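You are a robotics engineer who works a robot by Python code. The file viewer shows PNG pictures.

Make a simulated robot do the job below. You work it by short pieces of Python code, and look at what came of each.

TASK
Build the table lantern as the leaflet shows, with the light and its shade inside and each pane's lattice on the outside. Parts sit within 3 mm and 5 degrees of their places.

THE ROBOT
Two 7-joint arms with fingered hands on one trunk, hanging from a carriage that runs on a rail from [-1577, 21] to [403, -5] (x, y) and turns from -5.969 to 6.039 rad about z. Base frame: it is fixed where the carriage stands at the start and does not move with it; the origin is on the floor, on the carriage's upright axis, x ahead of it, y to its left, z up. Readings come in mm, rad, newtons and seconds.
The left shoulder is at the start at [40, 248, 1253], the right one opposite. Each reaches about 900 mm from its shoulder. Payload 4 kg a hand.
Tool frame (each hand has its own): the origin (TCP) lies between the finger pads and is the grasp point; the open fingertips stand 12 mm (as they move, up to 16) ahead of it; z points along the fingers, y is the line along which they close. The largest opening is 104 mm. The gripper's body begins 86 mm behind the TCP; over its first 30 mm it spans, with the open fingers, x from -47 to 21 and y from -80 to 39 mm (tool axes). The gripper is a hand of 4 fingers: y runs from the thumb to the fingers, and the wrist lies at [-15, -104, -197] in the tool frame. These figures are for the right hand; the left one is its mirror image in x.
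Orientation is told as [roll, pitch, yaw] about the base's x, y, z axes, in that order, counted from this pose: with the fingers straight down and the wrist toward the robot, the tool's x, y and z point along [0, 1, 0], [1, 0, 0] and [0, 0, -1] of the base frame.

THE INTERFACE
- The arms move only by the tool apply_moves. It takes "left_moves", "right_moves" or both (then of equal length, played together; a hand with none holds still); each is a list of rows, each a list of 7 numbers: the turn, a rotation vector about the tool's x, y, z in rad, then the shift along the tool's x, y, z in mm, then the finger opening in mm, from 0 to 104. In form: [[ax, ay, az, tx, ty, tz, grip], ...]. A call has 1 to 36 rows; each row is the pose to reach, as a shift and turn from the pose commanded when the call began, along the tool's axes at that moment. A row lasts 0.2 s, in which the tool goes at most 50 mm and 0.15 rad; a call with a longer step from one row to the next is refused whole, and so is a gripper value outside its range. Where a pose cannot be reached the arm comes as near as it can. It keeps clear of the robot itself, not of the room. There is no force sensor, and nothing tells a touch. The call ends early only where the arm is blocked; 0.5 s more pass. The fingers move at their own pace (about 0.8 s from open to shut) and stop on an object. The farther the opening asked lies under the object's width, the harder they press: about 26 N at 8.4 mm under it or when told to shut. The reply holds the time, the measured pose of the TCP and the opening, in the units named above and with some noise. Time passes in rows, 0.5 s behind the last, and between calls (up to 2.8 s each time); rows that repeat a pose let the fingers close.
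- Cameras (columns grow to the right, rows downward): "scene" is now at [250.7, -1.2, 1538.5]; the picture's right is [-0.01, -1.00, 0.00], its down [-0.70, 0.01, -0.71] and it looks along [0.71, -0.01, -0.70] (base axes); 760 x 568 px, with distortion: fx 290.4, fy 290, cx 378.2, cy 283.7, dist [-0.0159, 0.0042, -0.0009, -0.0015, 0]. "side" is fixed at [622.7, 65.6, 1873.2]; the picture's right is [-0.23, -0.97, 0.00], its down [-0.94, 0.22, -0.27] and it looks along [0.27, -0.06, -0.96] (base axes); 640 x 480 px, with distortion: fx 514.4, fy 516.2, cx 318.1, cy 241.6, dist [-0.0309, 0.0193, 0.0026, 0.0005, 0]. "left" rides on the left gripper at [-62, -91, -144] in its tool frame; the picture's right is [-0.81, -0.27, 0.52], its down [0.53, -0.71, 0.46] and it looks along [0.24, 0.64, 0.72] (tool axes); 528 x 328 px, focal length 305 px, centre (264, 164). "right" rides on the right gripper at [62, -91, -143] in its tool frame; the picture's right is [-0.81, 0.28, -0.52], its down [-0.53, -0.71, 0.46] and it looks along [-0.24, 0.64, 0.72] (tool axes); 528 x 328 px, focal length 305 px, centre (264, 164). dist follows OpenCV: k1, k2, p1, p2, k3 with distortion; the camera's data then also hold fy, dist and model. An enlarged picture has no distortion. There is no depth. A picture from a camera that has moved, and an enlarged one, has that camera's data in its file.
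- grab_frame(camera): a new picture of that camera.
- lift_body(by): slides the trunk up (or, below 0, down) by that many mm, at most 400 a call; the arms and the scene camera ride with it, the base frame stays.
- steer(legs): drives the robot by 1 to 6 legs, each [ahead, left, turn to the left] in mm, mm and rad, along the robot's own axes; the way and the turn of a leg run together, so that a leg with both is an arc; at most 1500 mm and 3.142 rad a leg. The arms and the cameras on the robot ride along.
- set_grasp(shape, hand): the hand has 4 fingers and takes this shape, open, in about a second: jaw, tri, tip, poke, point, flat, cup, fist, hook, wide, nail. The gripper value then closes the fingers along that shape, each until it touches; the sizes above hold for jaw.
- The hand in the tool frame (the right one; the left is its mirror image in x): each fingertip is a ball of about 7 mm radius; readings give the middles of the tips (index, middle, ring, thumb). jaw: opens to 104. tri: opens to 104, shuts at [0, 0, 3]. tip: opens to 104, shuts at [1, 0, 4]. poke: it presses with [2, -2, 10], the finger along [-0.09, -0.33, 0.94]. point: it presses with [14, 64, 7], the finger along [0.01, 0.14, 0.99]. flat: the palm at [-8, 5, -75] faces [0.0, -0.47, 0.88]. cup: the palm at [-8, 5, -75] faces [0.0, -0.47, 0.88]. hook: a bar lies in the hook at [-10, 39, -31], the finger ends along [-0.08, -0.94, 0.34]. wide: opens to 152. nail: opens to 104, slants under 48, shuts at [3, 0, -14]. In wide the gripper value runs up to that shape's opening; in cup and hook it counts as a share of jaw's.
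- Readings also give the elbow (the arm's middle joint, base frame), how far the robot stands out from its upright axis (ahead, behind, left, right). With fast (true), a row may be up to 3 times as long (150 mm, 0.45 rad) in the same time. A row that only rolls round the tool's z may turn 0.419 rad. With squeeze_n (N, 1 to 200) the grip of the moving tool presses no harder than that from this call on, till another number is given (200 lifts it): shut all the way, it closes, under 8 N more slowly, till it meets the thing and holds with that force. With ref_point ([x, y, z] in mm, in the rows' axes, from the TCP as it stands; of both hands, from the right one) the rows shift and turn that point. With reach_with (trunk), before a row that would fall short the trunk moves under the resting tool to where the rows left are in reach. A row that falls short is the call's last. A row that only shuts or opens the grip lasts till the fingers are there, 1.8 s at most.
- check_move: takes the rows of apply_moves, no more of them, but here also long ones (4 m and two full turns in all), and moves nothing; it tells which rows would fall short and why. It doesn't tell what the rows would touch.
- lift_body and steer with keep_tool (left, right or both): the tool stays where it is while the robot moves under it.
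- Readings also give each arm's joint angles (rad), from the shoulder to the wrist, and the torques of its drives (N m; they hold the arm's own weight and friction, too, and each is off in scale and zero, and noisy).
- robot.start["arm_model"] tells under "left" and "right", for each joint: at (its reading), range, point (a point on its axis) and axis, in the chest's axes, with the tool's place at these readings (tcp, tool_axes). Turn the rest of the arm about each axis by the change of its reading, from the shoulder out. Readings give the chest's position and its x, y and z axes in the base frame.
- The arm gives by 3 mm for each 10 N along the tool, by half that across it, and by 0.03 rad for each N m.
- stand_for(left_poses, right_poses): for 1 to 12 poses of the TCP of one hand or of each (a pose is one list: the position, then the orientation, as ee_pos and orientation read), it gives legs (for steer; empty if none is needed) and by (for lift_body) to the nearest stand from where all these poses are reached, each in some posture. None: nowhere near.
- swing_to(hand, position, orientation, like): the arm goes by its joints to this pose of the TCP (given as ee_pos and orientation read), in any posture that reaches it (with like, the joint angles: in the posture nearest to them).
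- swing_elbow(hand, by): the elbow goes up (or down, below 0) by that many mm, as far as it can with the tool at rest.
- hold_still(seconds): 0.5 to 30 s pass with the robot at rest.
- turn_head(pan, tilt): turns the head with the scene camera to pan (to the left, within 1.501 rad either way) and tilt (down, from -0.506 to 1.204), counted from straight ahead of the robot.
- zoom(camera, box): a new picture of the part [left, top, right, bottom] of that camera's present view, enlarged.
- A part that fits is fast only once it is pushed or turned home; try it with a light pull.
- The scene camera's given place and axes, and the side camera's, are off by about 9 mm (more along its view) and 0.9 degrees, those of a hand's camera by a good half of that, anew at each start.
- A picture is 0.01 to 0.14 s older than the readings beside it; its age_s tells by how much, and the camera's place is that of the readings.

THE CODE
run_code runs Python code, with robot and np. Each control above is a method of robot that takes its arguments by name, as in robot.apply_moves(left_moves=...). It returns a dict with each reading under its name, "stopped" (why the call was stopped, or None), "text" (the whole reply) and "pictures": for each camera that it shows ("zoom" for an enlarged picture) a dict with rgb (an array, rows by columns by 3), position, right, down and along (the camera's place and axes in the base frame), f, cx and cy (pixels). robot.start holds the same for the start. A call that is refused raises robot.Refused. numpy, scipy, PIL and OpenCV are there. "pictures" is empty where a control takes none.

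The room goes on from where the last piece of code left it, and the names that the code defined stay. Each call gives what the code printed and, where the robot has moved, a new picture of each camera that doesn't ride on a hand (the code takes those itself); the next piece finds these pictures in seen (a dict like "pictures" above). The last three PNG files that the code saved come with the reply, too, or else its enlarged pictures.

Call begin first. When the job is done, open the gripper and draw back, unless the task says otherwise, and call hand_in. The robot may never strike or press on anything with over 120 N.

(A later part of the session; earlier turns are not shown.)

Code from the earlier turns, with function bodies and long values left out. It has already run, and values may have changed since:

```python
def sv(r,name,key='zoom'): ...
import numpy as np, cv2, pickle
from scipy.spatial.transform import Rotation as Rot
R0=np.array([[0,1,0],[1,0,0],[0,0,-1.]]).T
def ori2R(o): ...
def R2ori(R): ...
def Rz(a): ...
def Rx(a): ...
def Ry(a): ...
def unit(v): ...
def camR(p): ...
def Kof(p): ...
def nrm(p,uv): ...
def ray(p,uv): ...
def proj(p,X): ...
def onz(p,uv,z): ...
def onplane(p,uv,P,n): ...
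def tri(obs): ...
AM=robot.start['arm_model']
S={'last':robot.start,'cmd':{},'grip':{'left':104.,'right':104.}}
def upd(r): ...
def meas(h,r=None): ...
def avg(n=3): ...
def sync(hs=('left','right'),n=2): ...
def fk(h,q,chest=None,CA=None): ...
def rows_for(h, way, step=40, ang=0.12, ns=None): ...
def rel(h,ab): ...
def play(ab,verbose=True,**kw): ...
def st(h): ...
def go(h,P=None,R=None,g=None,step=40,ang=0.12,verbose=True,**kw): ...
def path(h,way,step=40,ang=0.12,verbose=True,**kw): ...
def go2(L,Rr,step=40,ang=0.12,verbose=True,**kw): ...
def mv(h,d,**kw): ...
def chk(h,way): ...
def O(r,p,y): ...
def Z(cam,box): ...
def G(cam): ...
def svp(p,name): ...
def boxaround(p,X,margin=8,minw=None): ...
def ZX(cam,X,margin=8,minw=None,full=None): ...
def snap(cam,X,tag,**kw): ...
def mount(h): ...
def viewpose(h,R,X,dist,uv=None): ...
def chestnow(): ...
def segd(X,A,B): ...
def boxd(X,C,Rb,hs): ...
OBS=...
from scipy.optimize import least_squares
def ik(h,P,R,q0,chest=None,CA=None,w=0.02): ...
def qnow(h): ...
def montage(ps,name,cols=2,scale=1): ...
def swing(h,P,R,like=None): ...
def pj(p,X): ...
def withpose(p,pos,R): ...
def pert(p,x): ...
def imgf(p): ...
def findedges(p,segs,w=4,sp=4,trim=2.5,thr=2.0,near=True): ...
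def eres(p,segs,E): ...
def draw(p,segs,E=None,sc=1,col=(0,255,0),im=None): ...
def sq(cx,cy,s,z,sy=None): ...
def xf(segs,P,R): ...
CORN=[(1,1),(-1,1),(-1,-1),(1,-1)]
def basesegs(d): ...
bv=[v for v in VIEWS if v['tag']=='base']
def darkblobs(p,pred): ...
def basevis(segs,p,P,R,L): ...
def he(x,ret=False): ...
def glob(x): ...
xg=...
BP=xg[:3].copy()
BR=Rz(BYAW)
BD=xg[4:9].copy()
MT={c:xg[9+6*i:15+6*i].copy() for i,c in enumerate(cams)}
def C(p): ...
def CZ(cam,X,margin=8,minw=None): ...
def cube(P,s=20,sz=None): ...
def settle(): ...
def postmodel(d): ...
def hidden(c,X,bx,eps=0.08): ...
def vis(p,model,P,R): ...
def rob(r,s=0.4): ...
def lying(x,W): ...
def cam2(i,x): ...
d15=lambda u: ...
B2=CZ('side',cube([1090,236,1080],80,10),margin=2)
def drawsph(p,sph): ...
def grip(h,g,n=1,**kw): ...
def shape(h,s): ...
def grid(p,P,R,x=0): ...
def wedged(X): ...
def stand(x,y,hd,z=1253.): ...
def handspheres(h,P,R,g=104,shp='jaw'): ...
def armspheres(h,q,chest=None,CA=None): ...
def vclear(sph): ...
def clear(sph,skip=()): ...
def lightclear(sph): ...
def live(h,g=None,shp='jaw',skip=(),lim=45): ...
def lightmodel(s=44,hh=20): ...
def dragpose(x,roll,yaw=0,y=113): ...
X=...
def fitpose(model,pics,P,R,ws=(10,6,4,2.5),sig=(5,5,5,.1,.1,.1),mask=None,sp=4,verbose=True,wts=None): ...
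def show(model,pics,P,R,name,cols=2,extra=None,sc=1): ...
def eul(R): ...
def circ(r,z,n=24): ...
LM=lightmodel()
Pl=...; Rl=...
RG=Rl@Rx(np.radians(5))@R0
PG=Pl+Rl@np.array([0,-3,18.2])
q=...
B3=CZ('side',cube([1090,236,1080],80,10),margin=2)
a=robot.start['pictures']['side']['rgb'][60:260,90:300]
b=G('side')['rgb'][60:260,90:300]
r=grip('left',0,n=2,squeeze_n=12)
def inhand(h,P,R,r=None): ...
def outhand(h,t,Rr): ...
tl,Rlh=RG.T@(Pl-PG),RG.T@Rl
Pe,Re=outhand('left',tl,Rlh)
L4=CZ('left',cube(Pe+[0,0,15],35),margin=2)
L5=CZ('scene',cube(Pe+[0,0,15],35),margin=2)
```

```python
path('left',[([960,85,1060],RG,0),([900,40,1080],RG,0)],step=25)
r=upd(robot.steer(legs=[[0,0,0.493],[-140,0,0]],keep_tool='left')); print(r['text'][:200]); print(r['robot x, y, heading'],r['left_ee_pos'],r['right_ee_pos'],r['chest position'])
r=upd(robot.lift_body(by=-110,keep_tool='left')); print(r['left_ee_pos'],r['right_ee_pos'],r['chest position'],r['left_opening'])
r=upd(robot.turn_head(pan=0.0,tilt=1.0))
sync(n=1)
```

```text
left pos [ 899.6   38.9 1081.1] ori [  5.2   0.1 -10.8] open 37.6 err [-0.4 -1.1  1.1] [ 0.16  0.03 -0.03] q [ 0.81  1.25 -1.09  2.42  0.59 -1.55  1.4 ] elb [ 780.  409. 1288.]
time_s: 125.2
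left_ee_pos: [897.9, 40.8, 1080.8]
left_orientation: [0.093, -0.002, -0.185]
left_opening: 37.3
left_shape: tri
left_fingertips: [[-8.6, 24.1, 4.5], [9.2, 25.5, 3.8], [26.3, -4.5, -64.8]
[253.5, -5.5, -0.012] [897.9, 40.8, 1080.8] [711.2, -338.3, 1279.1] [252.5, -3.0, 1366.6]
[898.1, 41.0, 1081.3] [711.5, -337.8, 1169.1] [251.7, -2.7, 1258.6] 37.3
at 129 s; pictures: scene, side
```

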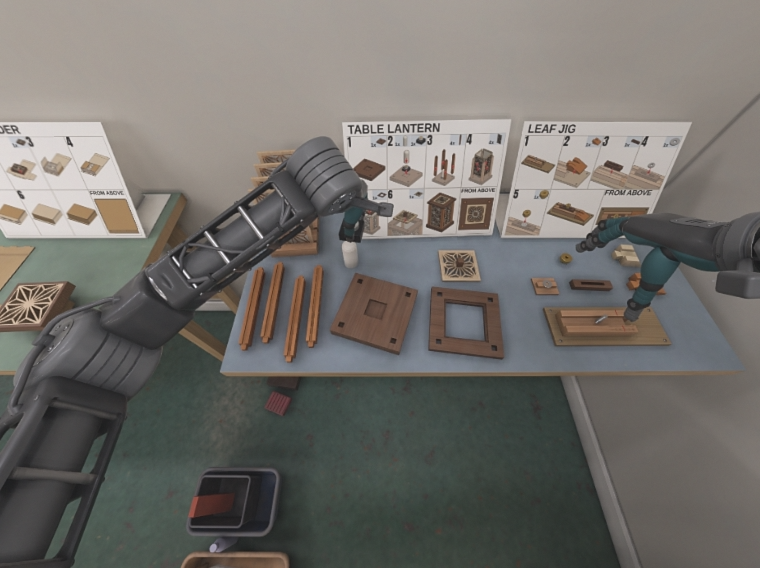

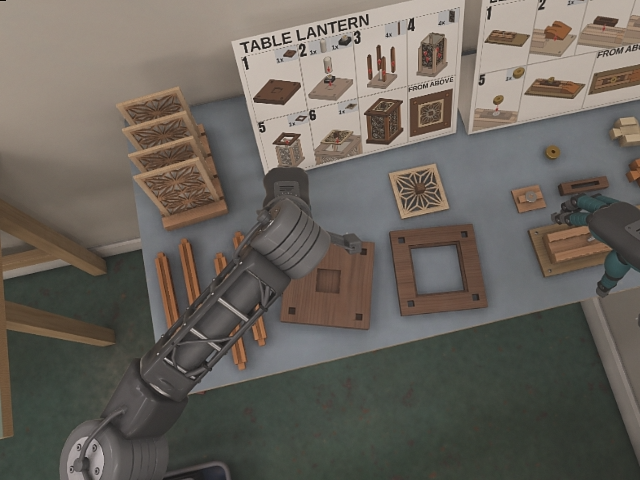

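```python
lib11=r'''
def handfor(Pobj,Robj,t,Rr):
    Rh=Robj@Rr.T; return np.array(Pobj)-Rh@t,Rh
def basemodel():
    L,Ph,Hs,Ps,T=BD
    return basesegs(BD)
def refcam(p,mask=None,ws=(5,3,2),occ=None,verbose=False):
    x=np.zeros(6); sg=basevis(xf(basesegs(BD),BP,BR),p,BP,BR,BD[0]); sig=np.r_[[0.8]*3,[0.002]*3]
    if p['cam']=='side': return p
    for w in ws:
        E=findedges(pert(p,x),sg,w*max(1,p['f']/1000))
        if mask is not None and len(E): E=E[mask(p,E)]
        if len(E)<10: return p
        x=least_squares(lambda x:np.r_[rob(eres(pert(p,x),sg,E),w/5)*0.5,x/sig],x,x_scale=[1,1,1,.002,.002,.002],max_nfev=20).x
    if verbose: print('refcam',p['cam'],len(E),x[:3],x[3:]*1000,round(float(np.median(np.abs(eres(pert(p,x),sg,E)/E[:,3]))),2))
    return pert(p,x)
def minsep(a,b): return round(min(np.linalg.norm(c-d)-r-s for c,r in a for d,s in b))
'''
open('lib11.py','w').write(lib11); exec(lib11)
Ph,Rh=handfor(BP+[0,0,20],BR,tl+[0,-2.5,0],Rlh)
path('left',[(Ph+[0,0,90],Rh,0),(Ph,Rh,0)],step=25)
def sph(h,shp='jaw'): return handspheres(h,*meas(h),S['grip'][h],shp)+armspheres(h,qnow(h))
for Rr,d,uv in ((O(20,-10,45),340,(140,150)),(O(25,0,60),330,(140,150)),(O(35,0,40),330,(140,180))):
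    P=viewpose('right',Rr,BP+[0,0,15],d,uv); q,e=ik('right',P,Rr,qnow('right')); sp=handspheres('right',P,Rr)+armspheres('right',q)
    print(P,round(e,2),min(clear(sp).values()),minsep(sp,sph('left','tri')),P+Rr@mount('right')[0])
```

```text
left pos [809.6  -4.2 927.6] ori [  4.8   0.  -19.4] open 37.3 err [ 0.18  1.28 -0.01] [-0.23  0.08 -0.11] q [ 0.99  0.42 -1.26  1.73  0.52 -1.33  0.87] elb [ 560.  349. 1099.]
[ 834.52 -173.48  990.06] 0.0 103 90 [ 744.95 -250.04 1128.02]
[ 892.24 -143.95  986.75] 0.0 100 87 [ 850.23 -225.62 1143.23]
[ 859.39 -155.58  980.81] 0.0 89 91 [ 809.4  -238.73 1134.13]
at 132 s; pictures: scene, side
```

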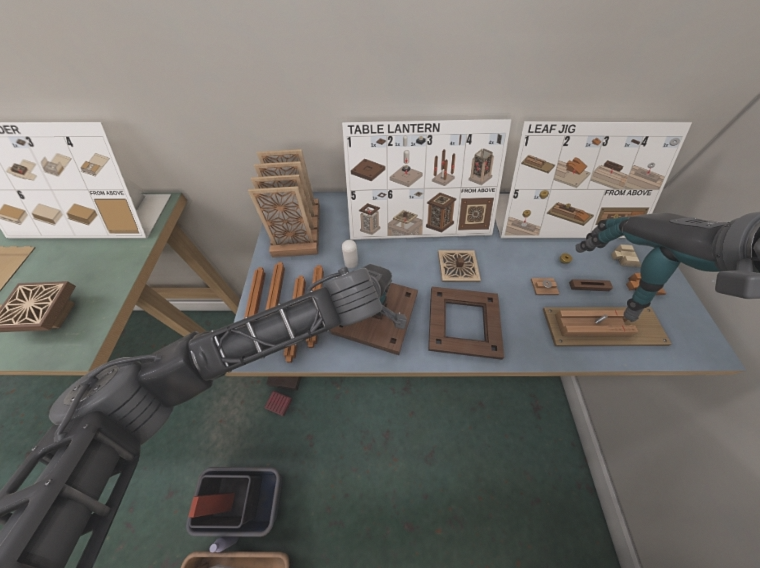

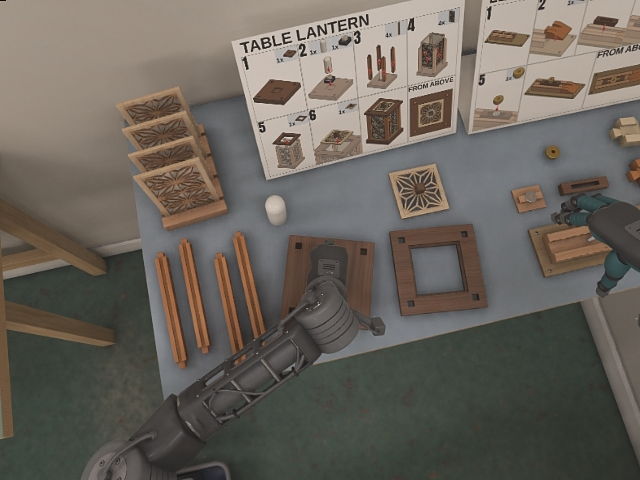

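```python
lib12=r'''
def observer(h,X,az,el,dist,other=None,uv=None,rolls=range(-180,180,15),verbose=True,extra=None):
    uv=uv or ((385,165) if h=='left' else (143,165)); t,Rc=mount(h)
    az,el=np.radians([az,el]); u=np.array([np.cos(az)*np.cos(el),np.sin(az)*np.cos(el),np.sin(el)]); cp=np.array(X)+u*dist
    dt=Rc@unit([(uv[0]-264)/305,(uv[1]-164)/305,1]); Ra=Rot.align_vectors([-u],[dt])[0].as_matrix(); best=None
    lo,hi=np.array(AM[h]['range']).T; q0=qnow(h); Rn=S['cmd'][h][1]
    for ro in rolls:
        R=Rot.from_rotvec(u*np.radians(ro)).as_matrix()@Ra; P=cp-R@t
        da=np.linalg.norm(Rot.from_matrix(R@Rn.T).as_rotvec())
        if da>2.0: continue
        q,e=ik(h,P,R,q0)
        if e>0.1: continue
        sp=handspheres(h,P,R,S['grip'][h])+armspheres(h,q); c=min(vclear(sp).values())
        if other: c=min(c,minsep(sp,other))
        m=min((q-lo).min(),(hi-q).min())
        sc=min(c,70)+min(m,0.35)*100-8*da
        if best is None or sc>best[0]: best=(sc,P,R,q,c,m)
    if best is None: print('no observer pose'); return None
    if verbose: print('observer',best[1],np.round(np.degrees(R2ori(best[2]))),'clear',round(best[4]),'margin',round(best[5],2),best[3])
    return best[1],best[2]
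def pathclear(h,way,shp='jaw',other=None,skip=()):
    q=qnow(h); worst={}; em=0
    for P,R,g in rows_for(h,way,30,0.15):
        q,e=ik(h,P,R,q); em=max(em,e); sp=handspheres(h,P,R,g,shp)+armspheres(h,q); c=vclear(sp)
        if other: c['other']=minsep(sp,other)
        for k,v in c.items():
            if k not in skip: worst[k]=min(worst.get(k,1e9),v)
    return {k:round(v) for k,v in worst.items() if v<60},round(em,2)
def safe(h,way,shp='jaw',other=None,lim=25,skip=(),**kw):
    c,e=pathclear(h,way,shp,other,skip); t=chk(h,way).split('\n')[0]
    print('path',c,e,t)
    assert min(list(c.values())+[99])>=lim and 'every row' in t, 'unsafe'
    return path(h,way,**kw)
'''
open('lib12.py','w').write(lib12); exec(lib12)
P,R=observer('right',BP+[0,0,15],-75,28,340,sph('left','tri'))
safe('right',[(P,R,None)],other=sph('left','tri')); settle()
X=cube(BP+[0,0,10],60,20)
pr=refcam(CZ('right',X,margin=2),verbose=True); pl=refcam(CZ('left',X,margin=2),verbose=True)
Pe,Re=outhand('left',tl+[0,-2.5,0],Rlh)
show(LM,[pr,pl],Pe,Re,'a.png',extra=xf(basesegs(BD)[:24],BP,BR),sc=1.5)
```

```text
observer [ 785.48 -181.67  960.39] [89. 77. 26.] clear 22 margin 0.48 [ 1.18  0.8  -1.5   1.16  2.38 -1.35  1.08]
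path {'table': 22} 0.0 every row is in reach
Traceback (most recent call last):
  File "code41", line 38, in <module>
    safe('right',[(P,R,None)],other=sph('left','tri')); settle()
    ~~~~^^^^^^^^^^^^^^^^^^^^^^^^^^^^^^^^^^^^^^^^^^^^^^
AssertionError: unsafe
at 132 s; pictures: scene, side
```

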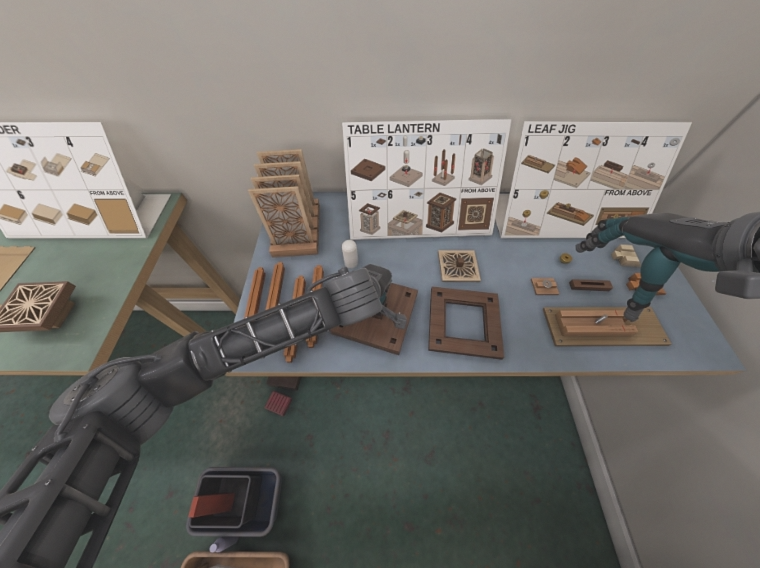

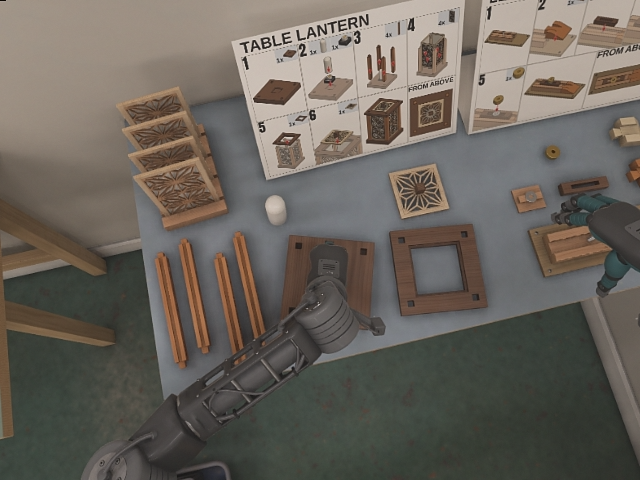

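```python
OBS['frame']=(np.array([790,-222,872.]),Rz(-0.12),np.array([86,86,9.]))
OBS['lid']=(np.array([957,-236,878.]),np.eye(3),np.array([55,55,15.]))
OBS['jig']=(np.array([850,-600,890.]),np.eye(3),np.array([140,215,27.]))
OBS['posts']=(np.array([825,227,875.]),np.eye(3),np.array([140,92,11.]))
for az,el,d,uv in ((-75,35,360,None),(-100,30,380,None),(-110,30,380,(120,240)),(-75,30,380,(100,250)),(-60,35,380,(100,250))):
    observer('right',BP+[0,0,15],az,el,d,sph('left','tri'),uv=uv)
```

```text
observer [ 911.92 -122.54 1038.62] [-16. -24. 117.] clear 73 margin 0.34 [ 1.32  0.24 -0.99  0.42  2.1  -1.67 -1.94]
observer [ 844.27 -207.49  993.51] [ 19. -26.  56.] clear 77 margin 0.59 [ 0.94  0.9  -1.03  1.37  2.28 -0.96 -0.98]
observer [ 806.79 -215.49  987.63] [ 49. -17.  13.] clear 79 margin 0.5 [ 0.62  1.14 -0.91  1.73  2.36 -0.44 -0.42]
observer [ 790.85 -225.7   977.77] [ -28.   73. -104.] clear 31 margin 0.63 [ 1.4   0.9  -1.67  1.31  2.21 -1.38  1.65]
observer [ 839.73 -214.2  1002.86] [-33.  66. -97.] clear 58 margin 0.28 [ 1.42  0.56 -1.56  0.84  2.05 -1.73  1.5 ]
at 132 s; pictures: none, as the robot has not moved
```

```python
P,R=observer('right',BP+[0,0,15],-110,30,380,sph('left','tri'),uv=(120,240))
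safe('right',[(P,R,None)],other=sph('left','tri')); settle()
X=cube(BP+[0,0,10],60,20)
pr=refcam(CZ('right',X,margin=2),verbose=True); pl=refcam(CZ('left',X,margin=2),verbose=True)
Pe,Re=outhand('left',tl+[0,-2.5,0],Rlh)
show(LM,[pr,pl],Pe,Re,'a.png',extra=xf(basesegs(BD)[:24],BP,BR),sc=1.5)
```

```text
observer [ 806.79 -215.49  987.63] [ 49. -17.  13.] clear 79 margin 0.5 [ 0.62  1.14 -0.91  1.73  2.36 -0.44 -0.42]
path {} 0.0 every row is in reach
right pos [ 810.4 -217.   987.5] ori [ 49.4 -17.5  12.7] open 103.7 err [ 3.61 -1.51 -0.13] [ 0.02 -0.13 -0.07] q [ 0.96  1.2  -1.33  1.72  2.75 -0.37 -0.7 ] elb [ 406. -545. 1179.]
refcam right 319 [-1.74 -1.23  0.26] [ 2.25  0.73 -0.87] 0.18
refcam left 150 [ 0.45 -0.55 -0.08] [ 0.45 -0.06  0.14] 0.14
at 134 s; pictures: scene, side, a.png
```

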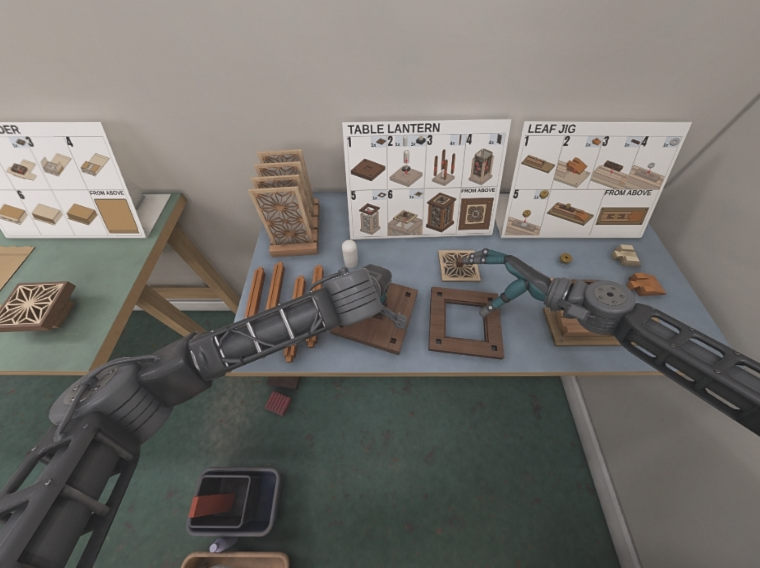

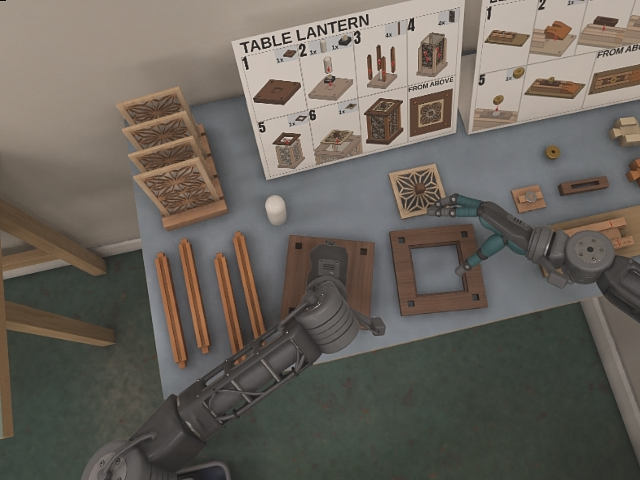

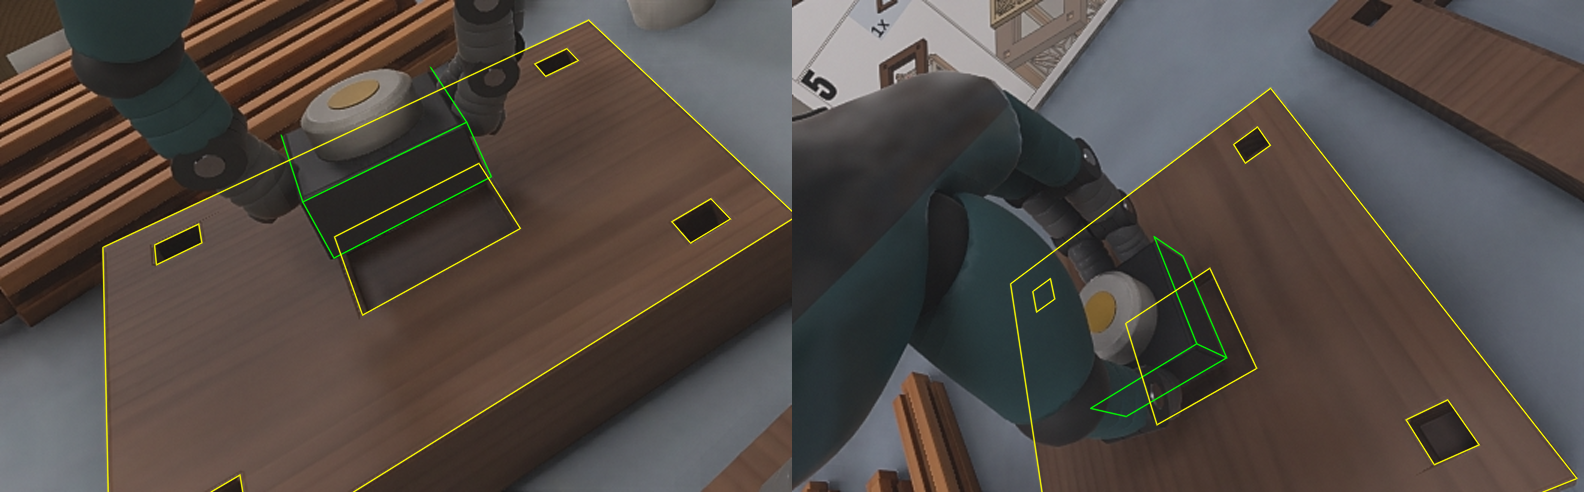

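```python
def samepose(z,ref): return withpose(z,ref['position'],ref['_R'])
def lightmodel(s=43.9,hh=20,rl=7,hl=33,rb=15):
    sg=sq(0,0,s,hh)+sq(0,0,s,0)+[(np.array([a*s/2,b*s/2,0.]),np.array([a*s/2,b*s/2,hh])) for a,b in CORN]+circ(rl,hl,12)+circ(rb,hh,20)
    return sg,[((-s/2,-s/2,0),(s/2,s/2,hh)),((-13,-6,0),(13,6,hh+11)),((-6,-13,0),(6,13,hh+11)),((-10,-10,0),(10,10,hh+11))]
LM=lightmodel()
def looklight(Pe,Re):
    X=cube(BP+[0,0,10],60,20); out=[]
    for c in ('right','left'):
        ref=refcam(CZ(c,X,margin=2)); out+=[samepose(CZ(c,cube(Pe+[0,0,12],24,18),margin=2),ref)]
    Pf,Rf=fitpose(LM,out,Pe,Re,ws=(14,9,6,4,3),sig=(3,3,3,.06,.06,.06))
    print('light in base',BR.T@(Pf-BP),eul(BR.T@Rf)); return Pf,Rf,out
Pf,Rf,pics=looklight(Pe,Re)
def bright(p,gam=0.6):
    q=dict(p); q['rgb']=(255*(p['rgb']/255.)**gam).astype(np.uint8); return q
show(LM,[bright(p) for p in pics],Pf,Rf,'a.png',sc=1.5)
montage([bright(p) for p in pics],'b.png',scale=1.5)
```

```text
fit [('right', 275, 0.85), ('left', 253, 0.48)]
light in base [-1.05  1.81 18.49] [-1.05  1.01 -1.2 ]
at 134 s; pictures: a.png, b.png
```

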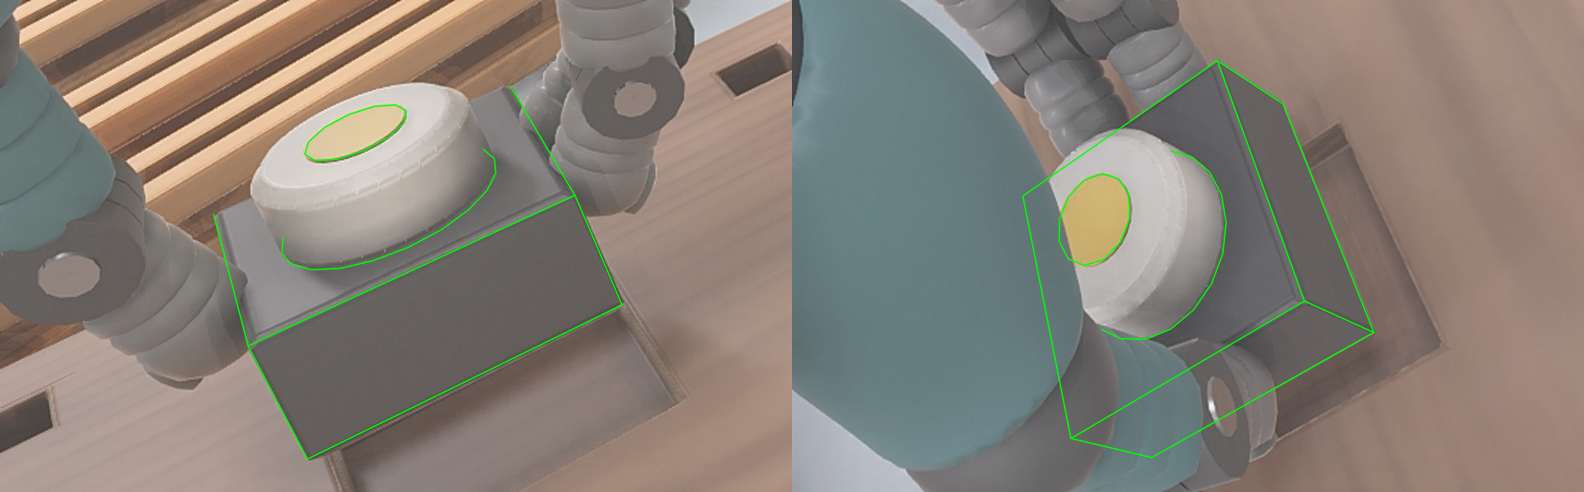

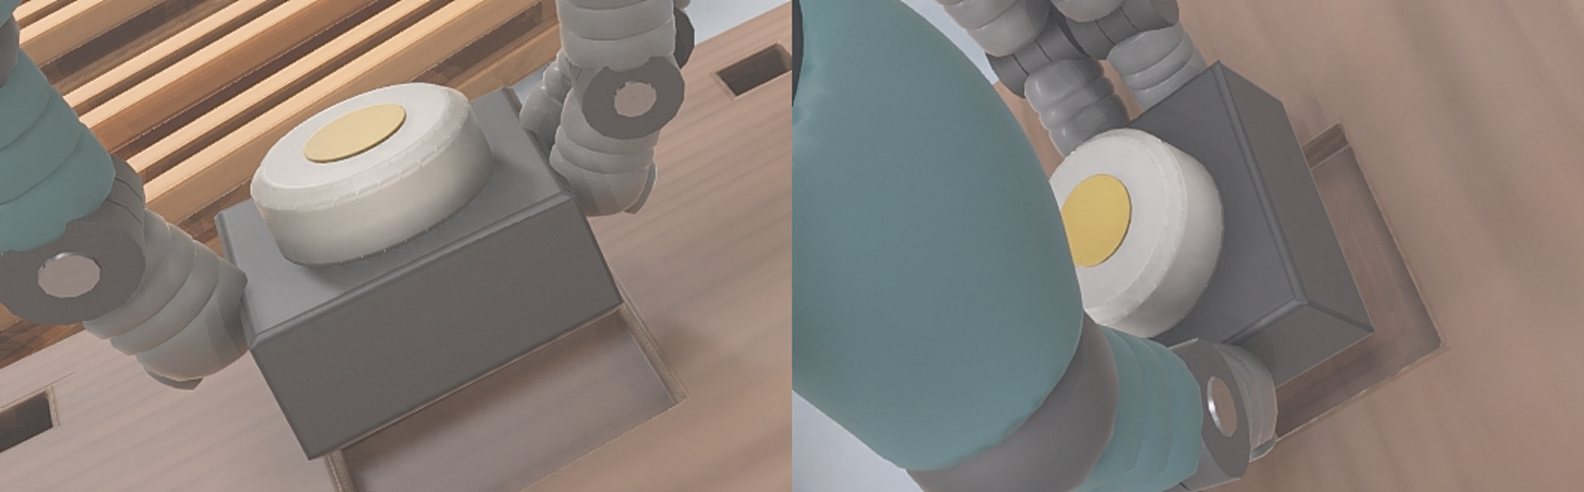

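```python
def servo(h,Pf,Rf,Pt,Rt,**kw):
    P,R=S['cmd'][h]; D=Rt@Rf.T
    return go(h,np.array(Pt)+D@(P-Pf),D@R,**kw)
servo('left',Pf,Rf,BP+[0,0,3],BR,step=5); settle()
Pf,Rf,pics=looklight(BP+[0,0,3],BR)
montage([bright(p) for p in pics],'b.png',scale=1.5)
```

```text
left pos [810.6  -8.1 911. ] ori [  5.6  -1.  -18.3] open 36.8 err [ 1.11 -0.38 -1.09] [-0.38  0.18 -0.15] q [ 0.97  0.4  -1.28  1.71  0.46 -1.32  0.91] elb [ 556.  344. 1089.]
fit [('right', 266, 0.69), ('left', 222, 0.44)]
light in base [ 1.04 -1.69  2.46] [ 0.47 -0.11  2.08]
at 136 s; pictures: scene, side, b.png
```

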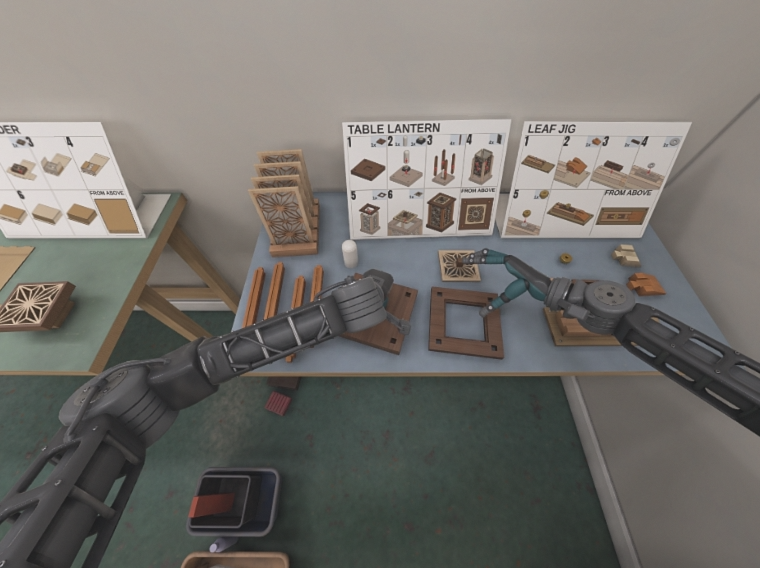

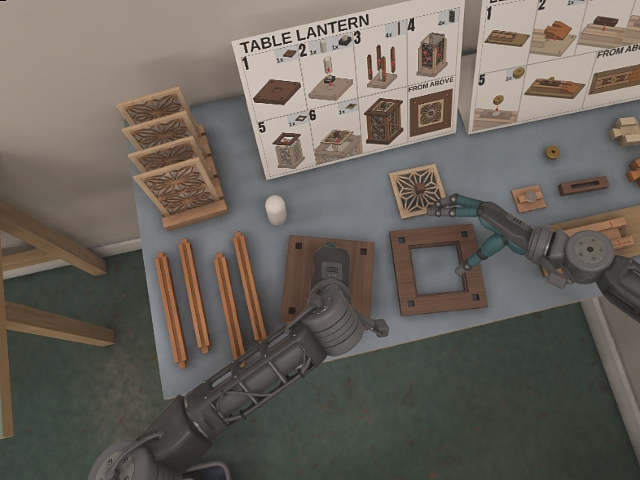

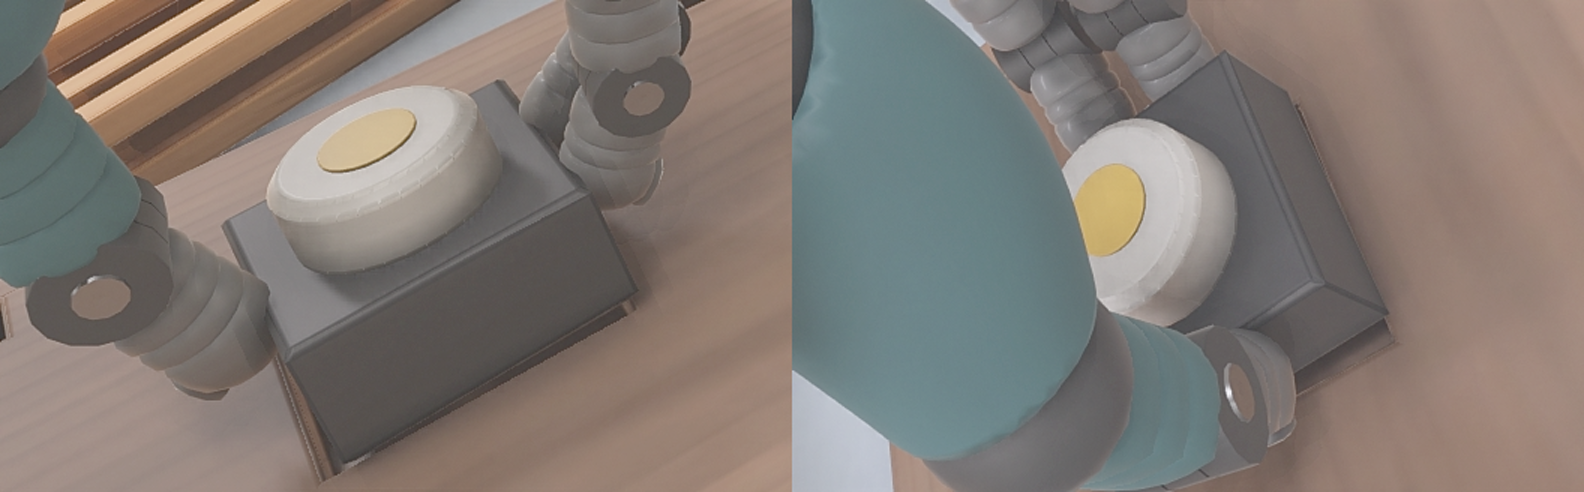

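```python
def rep(h,Pf,Rf,Rref):
    t,Rr=inhand(h,Pf,Rf); print('in hand',t,eul(Rr@Rref.T),S['last'][h+'_fingertips'])
rep('left',Pf,Rf,Rlh)
for i in range(2):
    servo('left',Pf,Rf,BP+[0,0,2.5],BR,step=5); settle()
    Pf,Rf,pics=looklight(BP+[0,0,2.5],BR); rep('left',Pf,Rf,Rlh)
    if np.linalg.norm((Pf-BP)[:2])<0.4 and np.abs(eul(BR.T@Rf)).max()<0.7: break
show(LM,[bright(p) for p in pics],Pf,Rf,'a.png',sc=1.5,extra=xf(basesegs(BD)[4:8],BP,BR))
```

```text
in hand [ 1.32 -3.87 19.37] [ 1.08 -0.13 -0.94] [[-8.0, 25.0, 4.8], [10.0, 24.4, 3.6], [26.3, -4.5, -64.8], [-2.0, -29.8, 2.9]]
left pos [808.4  -5.1 910.4] ori [  5.6  -1.1 -20.1] open 36.7 err [-0.6   0.57 -1.75] [-0.02 -0.22  0.1 ] q [ 0.97  0.42 -1.28  1.72  0.47 -1.29  0.88] elb [ 554.  349. 1091.]
fit [('right', 271, 0.66), ('left', 251, 0.48)]
light in base [0.24 1.03 2.18] [ 0.32 -0.42 -0.64]
in hand [ 1.76 -1.78 19.04] [ 0.73 -0.3  -0.09] [[-8.0, 25.0, 4.8], [10.0, 24.4, 3.6], [26.3, -4.5, -64.8], [-1.1, -29.2, 3.2]]
left pos [808.5  -6.2 912.6] ori [  4.9  -0.7 -19.7] open 36.7 err [-0.17  0.31  0.11] [-0.38 -0.12 -0.09] q [ 0.98  0.42 -1.29  1.72  0.49 -1.29  0.89] elb [ 559.  349. 1093.]
fit [('right', 269, 0.74), ('left', 249, 0.44)]
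light in base [ 0.25 -0.72  2.71] [-1.29 -0.17 -0.13]
in hand [ 1.82 -1.68 20.19] [ 0.59 -1.21 -0.16] [[-9.5, 25.2, 4.0], [10.0, 24.4, 3.6], [26.3, -4.5, -64.8], [0.2, -29.4, 2.9]]
at 138 s; pictures: scene, side, a.png
```

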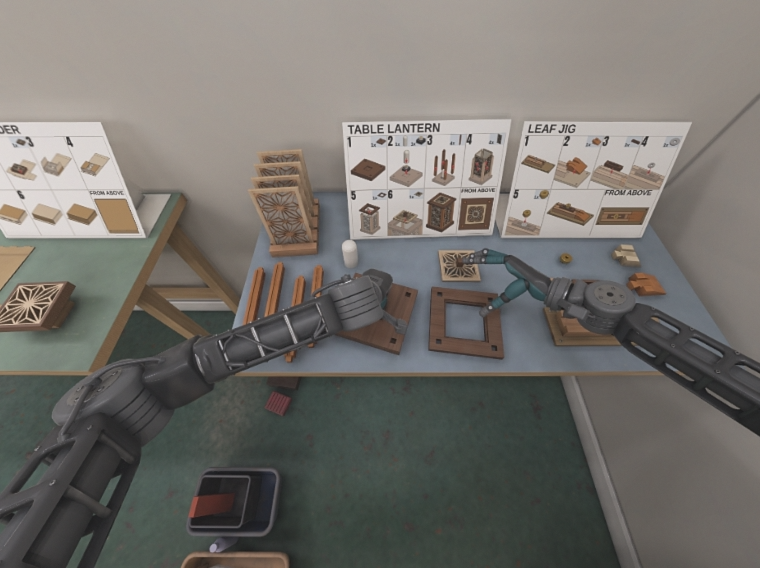

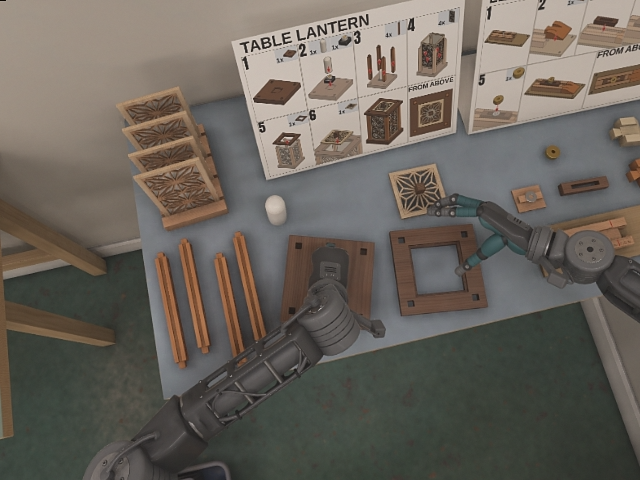

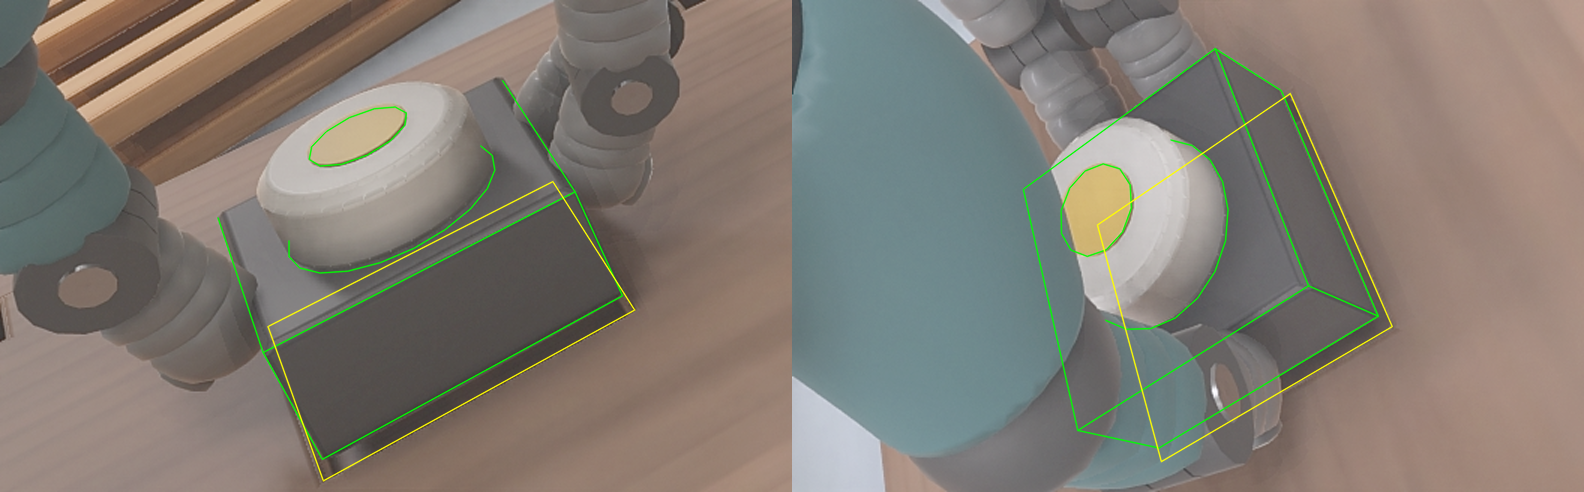

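```python
mv('left',BR@[-0.1,0.4,-7],step=2); settle()
Pf,Rf,pics=looklight(BP+[0,0,-3.5],BR); rep('left',Pf,Rf,Rlh)
show(LM,[bright(p) for p in pics],Pf,Rf,'a.png',sc=1.5,extra=xf(basesegs(BD)[4:8],BP,BR))
```

```text
left pos [807.8  -6.  904.8] ori [  5.   -0.7 -19.4] open 37.1 err [-0.91  0.1  -0.69] [-0.27 -0.15  0.14] q [ 0.97  0.42 -1.29  1.71  0.48 -1.28  0.9 ] elb [ 555.  347. 1092.]
fit [('right', 241, 0.47), ('left', 253, 0.62)]
light in base [-0.06  0.31 -3.71] [ 0.28 -0.07 -1.47]
in hand [ 2.77 -1.5  19.48] [0.56 0.34 1.42] [[-9.5, 25.2, 4.0], [10.0, 24.4, 3.6], [26.3, -4.5, -64.8], [0.2, -29.4, 2.9]]
at 140 s; pictures: scene, side, a.png
```

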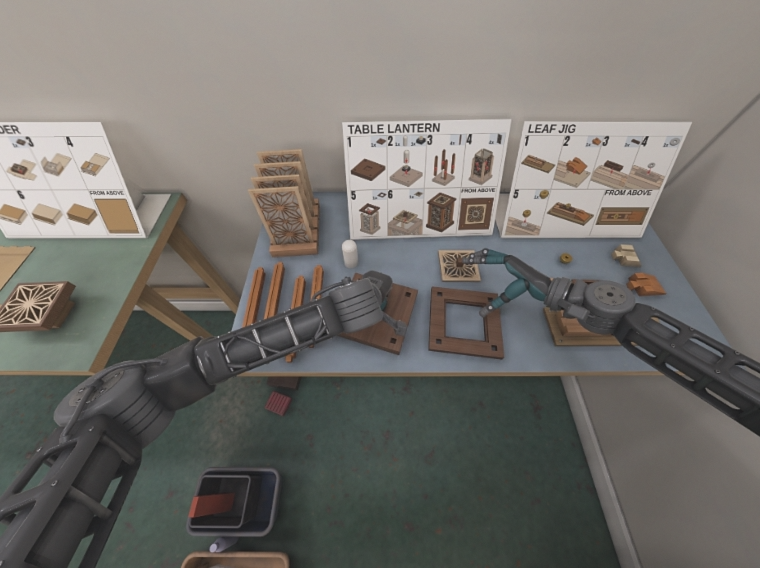

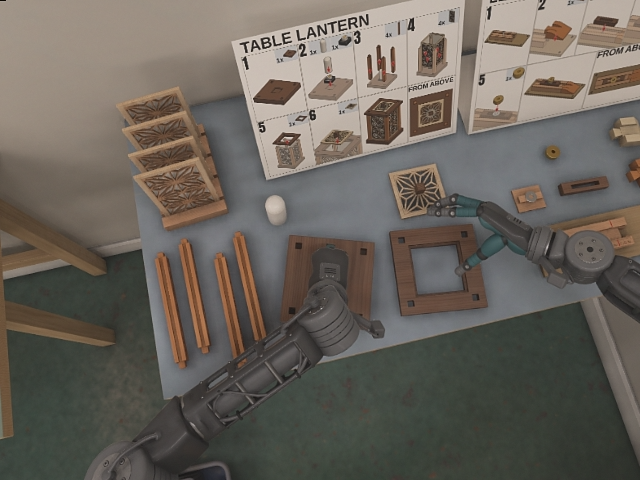

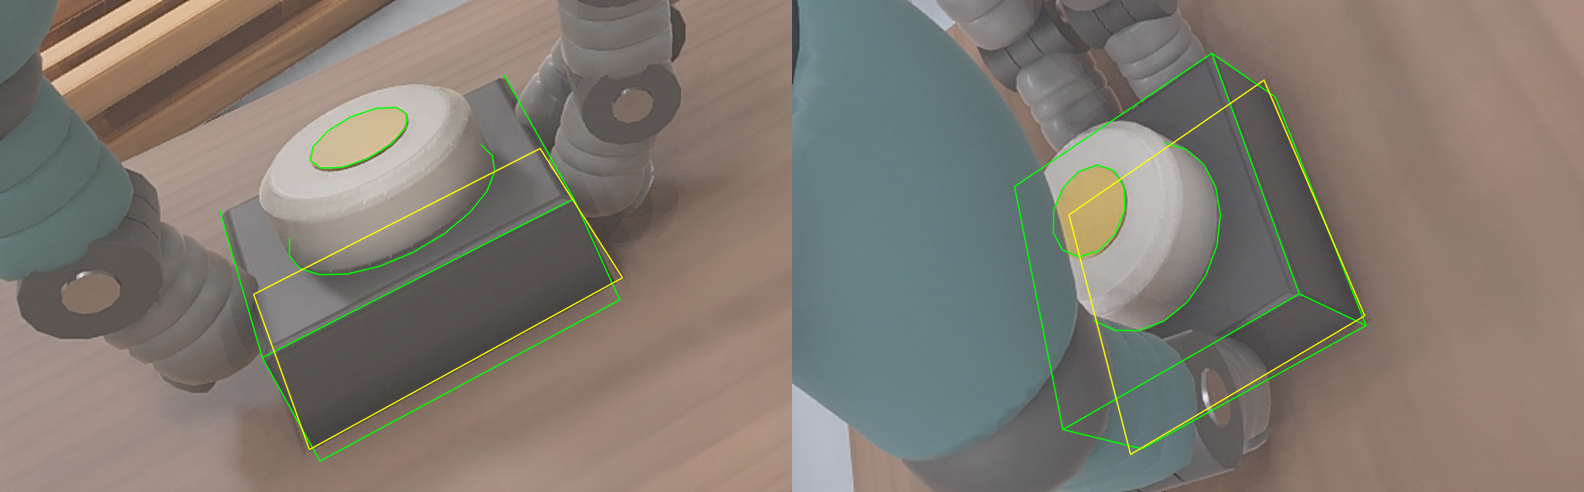

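```python
def depthscan(s_,cx_,cy_,zs):
    sc=[]
    for dz in zs:
        tot=0
        for i,v in enumerate(bv):
            q=pert(pert(v,MT[v['cam']]),xg[33+6*i:39+6*i]); c=BR.T@(q['position']-BP); im=imgf(q)
            for a,b in sq(cx_,cy_,s_,-dz):
                for t in np.linspace(.2,.8,7):
                    X=a+(b-a)*t; top=X+(c-X)*(dz/(c[2]+dz))
                    if max(abs(top[0]-cx_),abs(top[1]-cy_))<s_/2-1.2:
                        u=pj(q,[BP+BR@(X+[0,0,.4]),BP+BR@(X-[0,0,.4])]).astype(np.float32)
                        vv=cv2.remap(im,u[None,:,0],u[None,:,1],cv2.INTER_LINEAR)[0]; tot+=np.linalg.norm(vv[0]-vv[1])
        sc.append(round(tot))
    return dict(zip(zs,sc))
print(depthscan(45,0,0,list(np.arange(3,10.1,0.5).round(1).tolist())))
mv('left',[0,0,-3.5],step=1.5); settle()
Pf,Rf,pics=looklight(BP+[0,0,-6],BR); rep('left',Pf,Rf,Rlh)
grip('left',58,n=2); settle()
Pf,Rf,pics=looklight(Pf,Rf)
show(LM,[bright(p) for p in pics],Pf,Rf,'a.png',sc=1.5,extra=xf(basesegs(BD)[4:8],BP,BR))
```

```text
{3.0: 161, 3.5: 235, 4.0: 251, 4.5: 230, 5.0: 229, 5.5: 336, 6.0: 680, 6.5: 1089, 7.0: 1382, 7.5: 1424, 8.0: 1174, 8.5: 887, 9.0: 641, 9.5: 500, 10.0: 384}
left pos [809.   -6.1 902.3] ori [  4.9  -0.7 -19.6] open 37.3 err [ 0.29 -0.    0.31] [-0.43 -0.1  -0.03] q [ 0.97  0.42 -1.3   1.7   0.47 -1.28  0.9 ] elb [ 553.  348. 1092.]
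fit [('right', 216, 1.04), ('left', 245, 0.79)]
light in base [ 0.    1.25 -4.86] [ 3.96  0.1  -0.6 ]
in hand [ 3.43 -2.56 18.07] [0.81 4.03 0.45] [[-9.5, 25.2, 4.0], [10.0, 24.4, 3.6], [26.3, -4.5, -64.8], [0.2, -29.4, 2.9]]
fit [('right', 217, 0.86), ('left', 246, 0.79)]
light in base [-0.03  1.27 -4.6 ] [ 4.59 -0.07 -0.66]
at 143 s; pictures: scene, side, a.png
```

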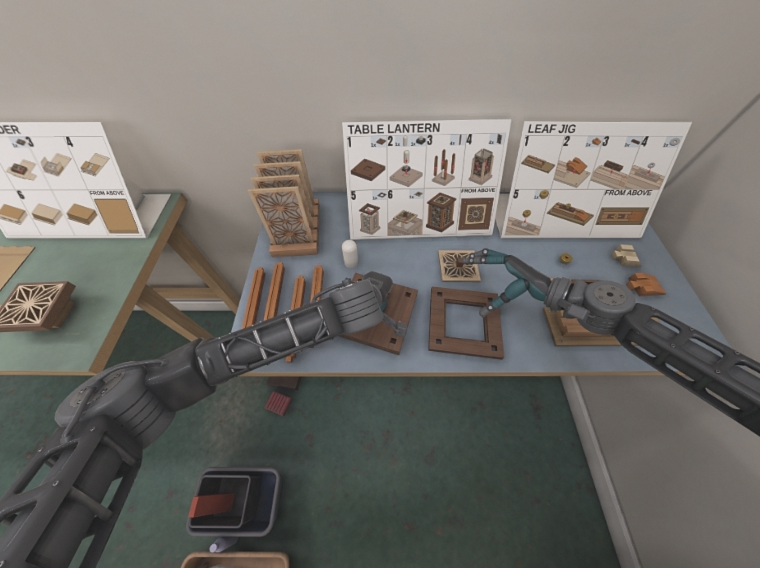

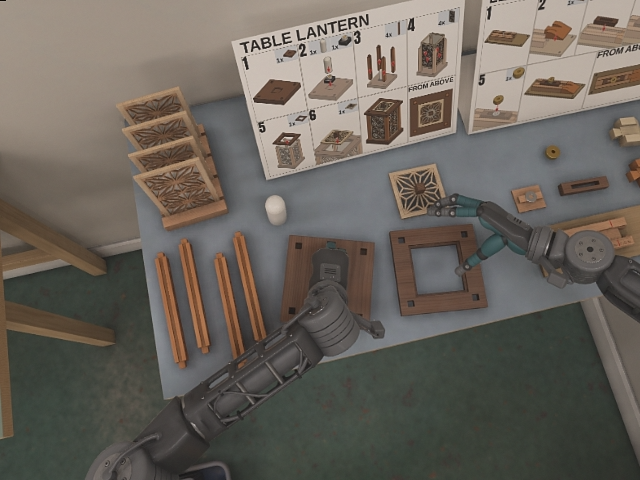

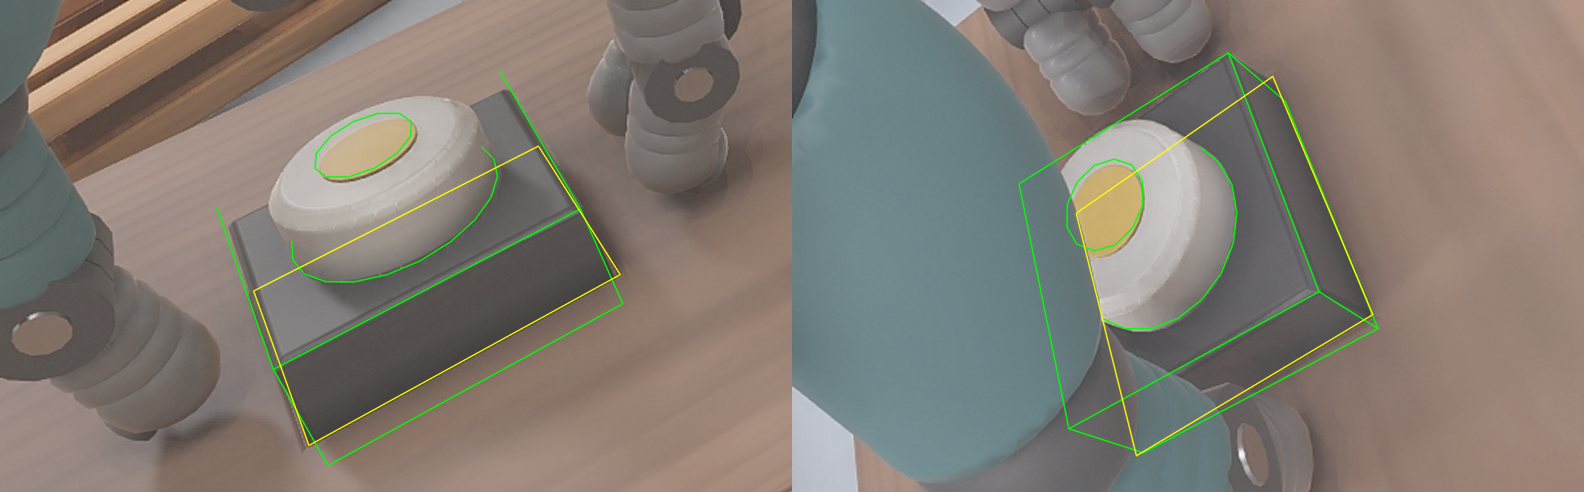

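```python
mv('left',[0,0,60],step=15); settle()
LMfull=LM; LM=(LM[0][:4]+LM[0][12:],LM[1])
Pf,Rf,pics=looklight(BP+[0,0,-7],BR)
show(LM,[bright(p) for p in pics],Pf,Rf,'a.png',sc=1.5,extra=xf(basesegs(BD)[4:8],BP,BR))
```

```text
left pos [809.1  -6.9 962.4] ori [  4.9  -0.7 -19.6] open 58.1 err [ 0.39 -0.8   0.41] [-0.43 -0.1  -0.03] q [ 1.03  0.42 -1.23  1.77  0.55 -1.39  0.86] elb [ 567.  346. 1111.]
fit [('right', 173, 0.79), ('left', 250, 0.42)]
light in base [-0.42 -0.38 -6.41] [-0.28  1.56 -0.66]
at 144 s; pictures: scene, side, a.png
```

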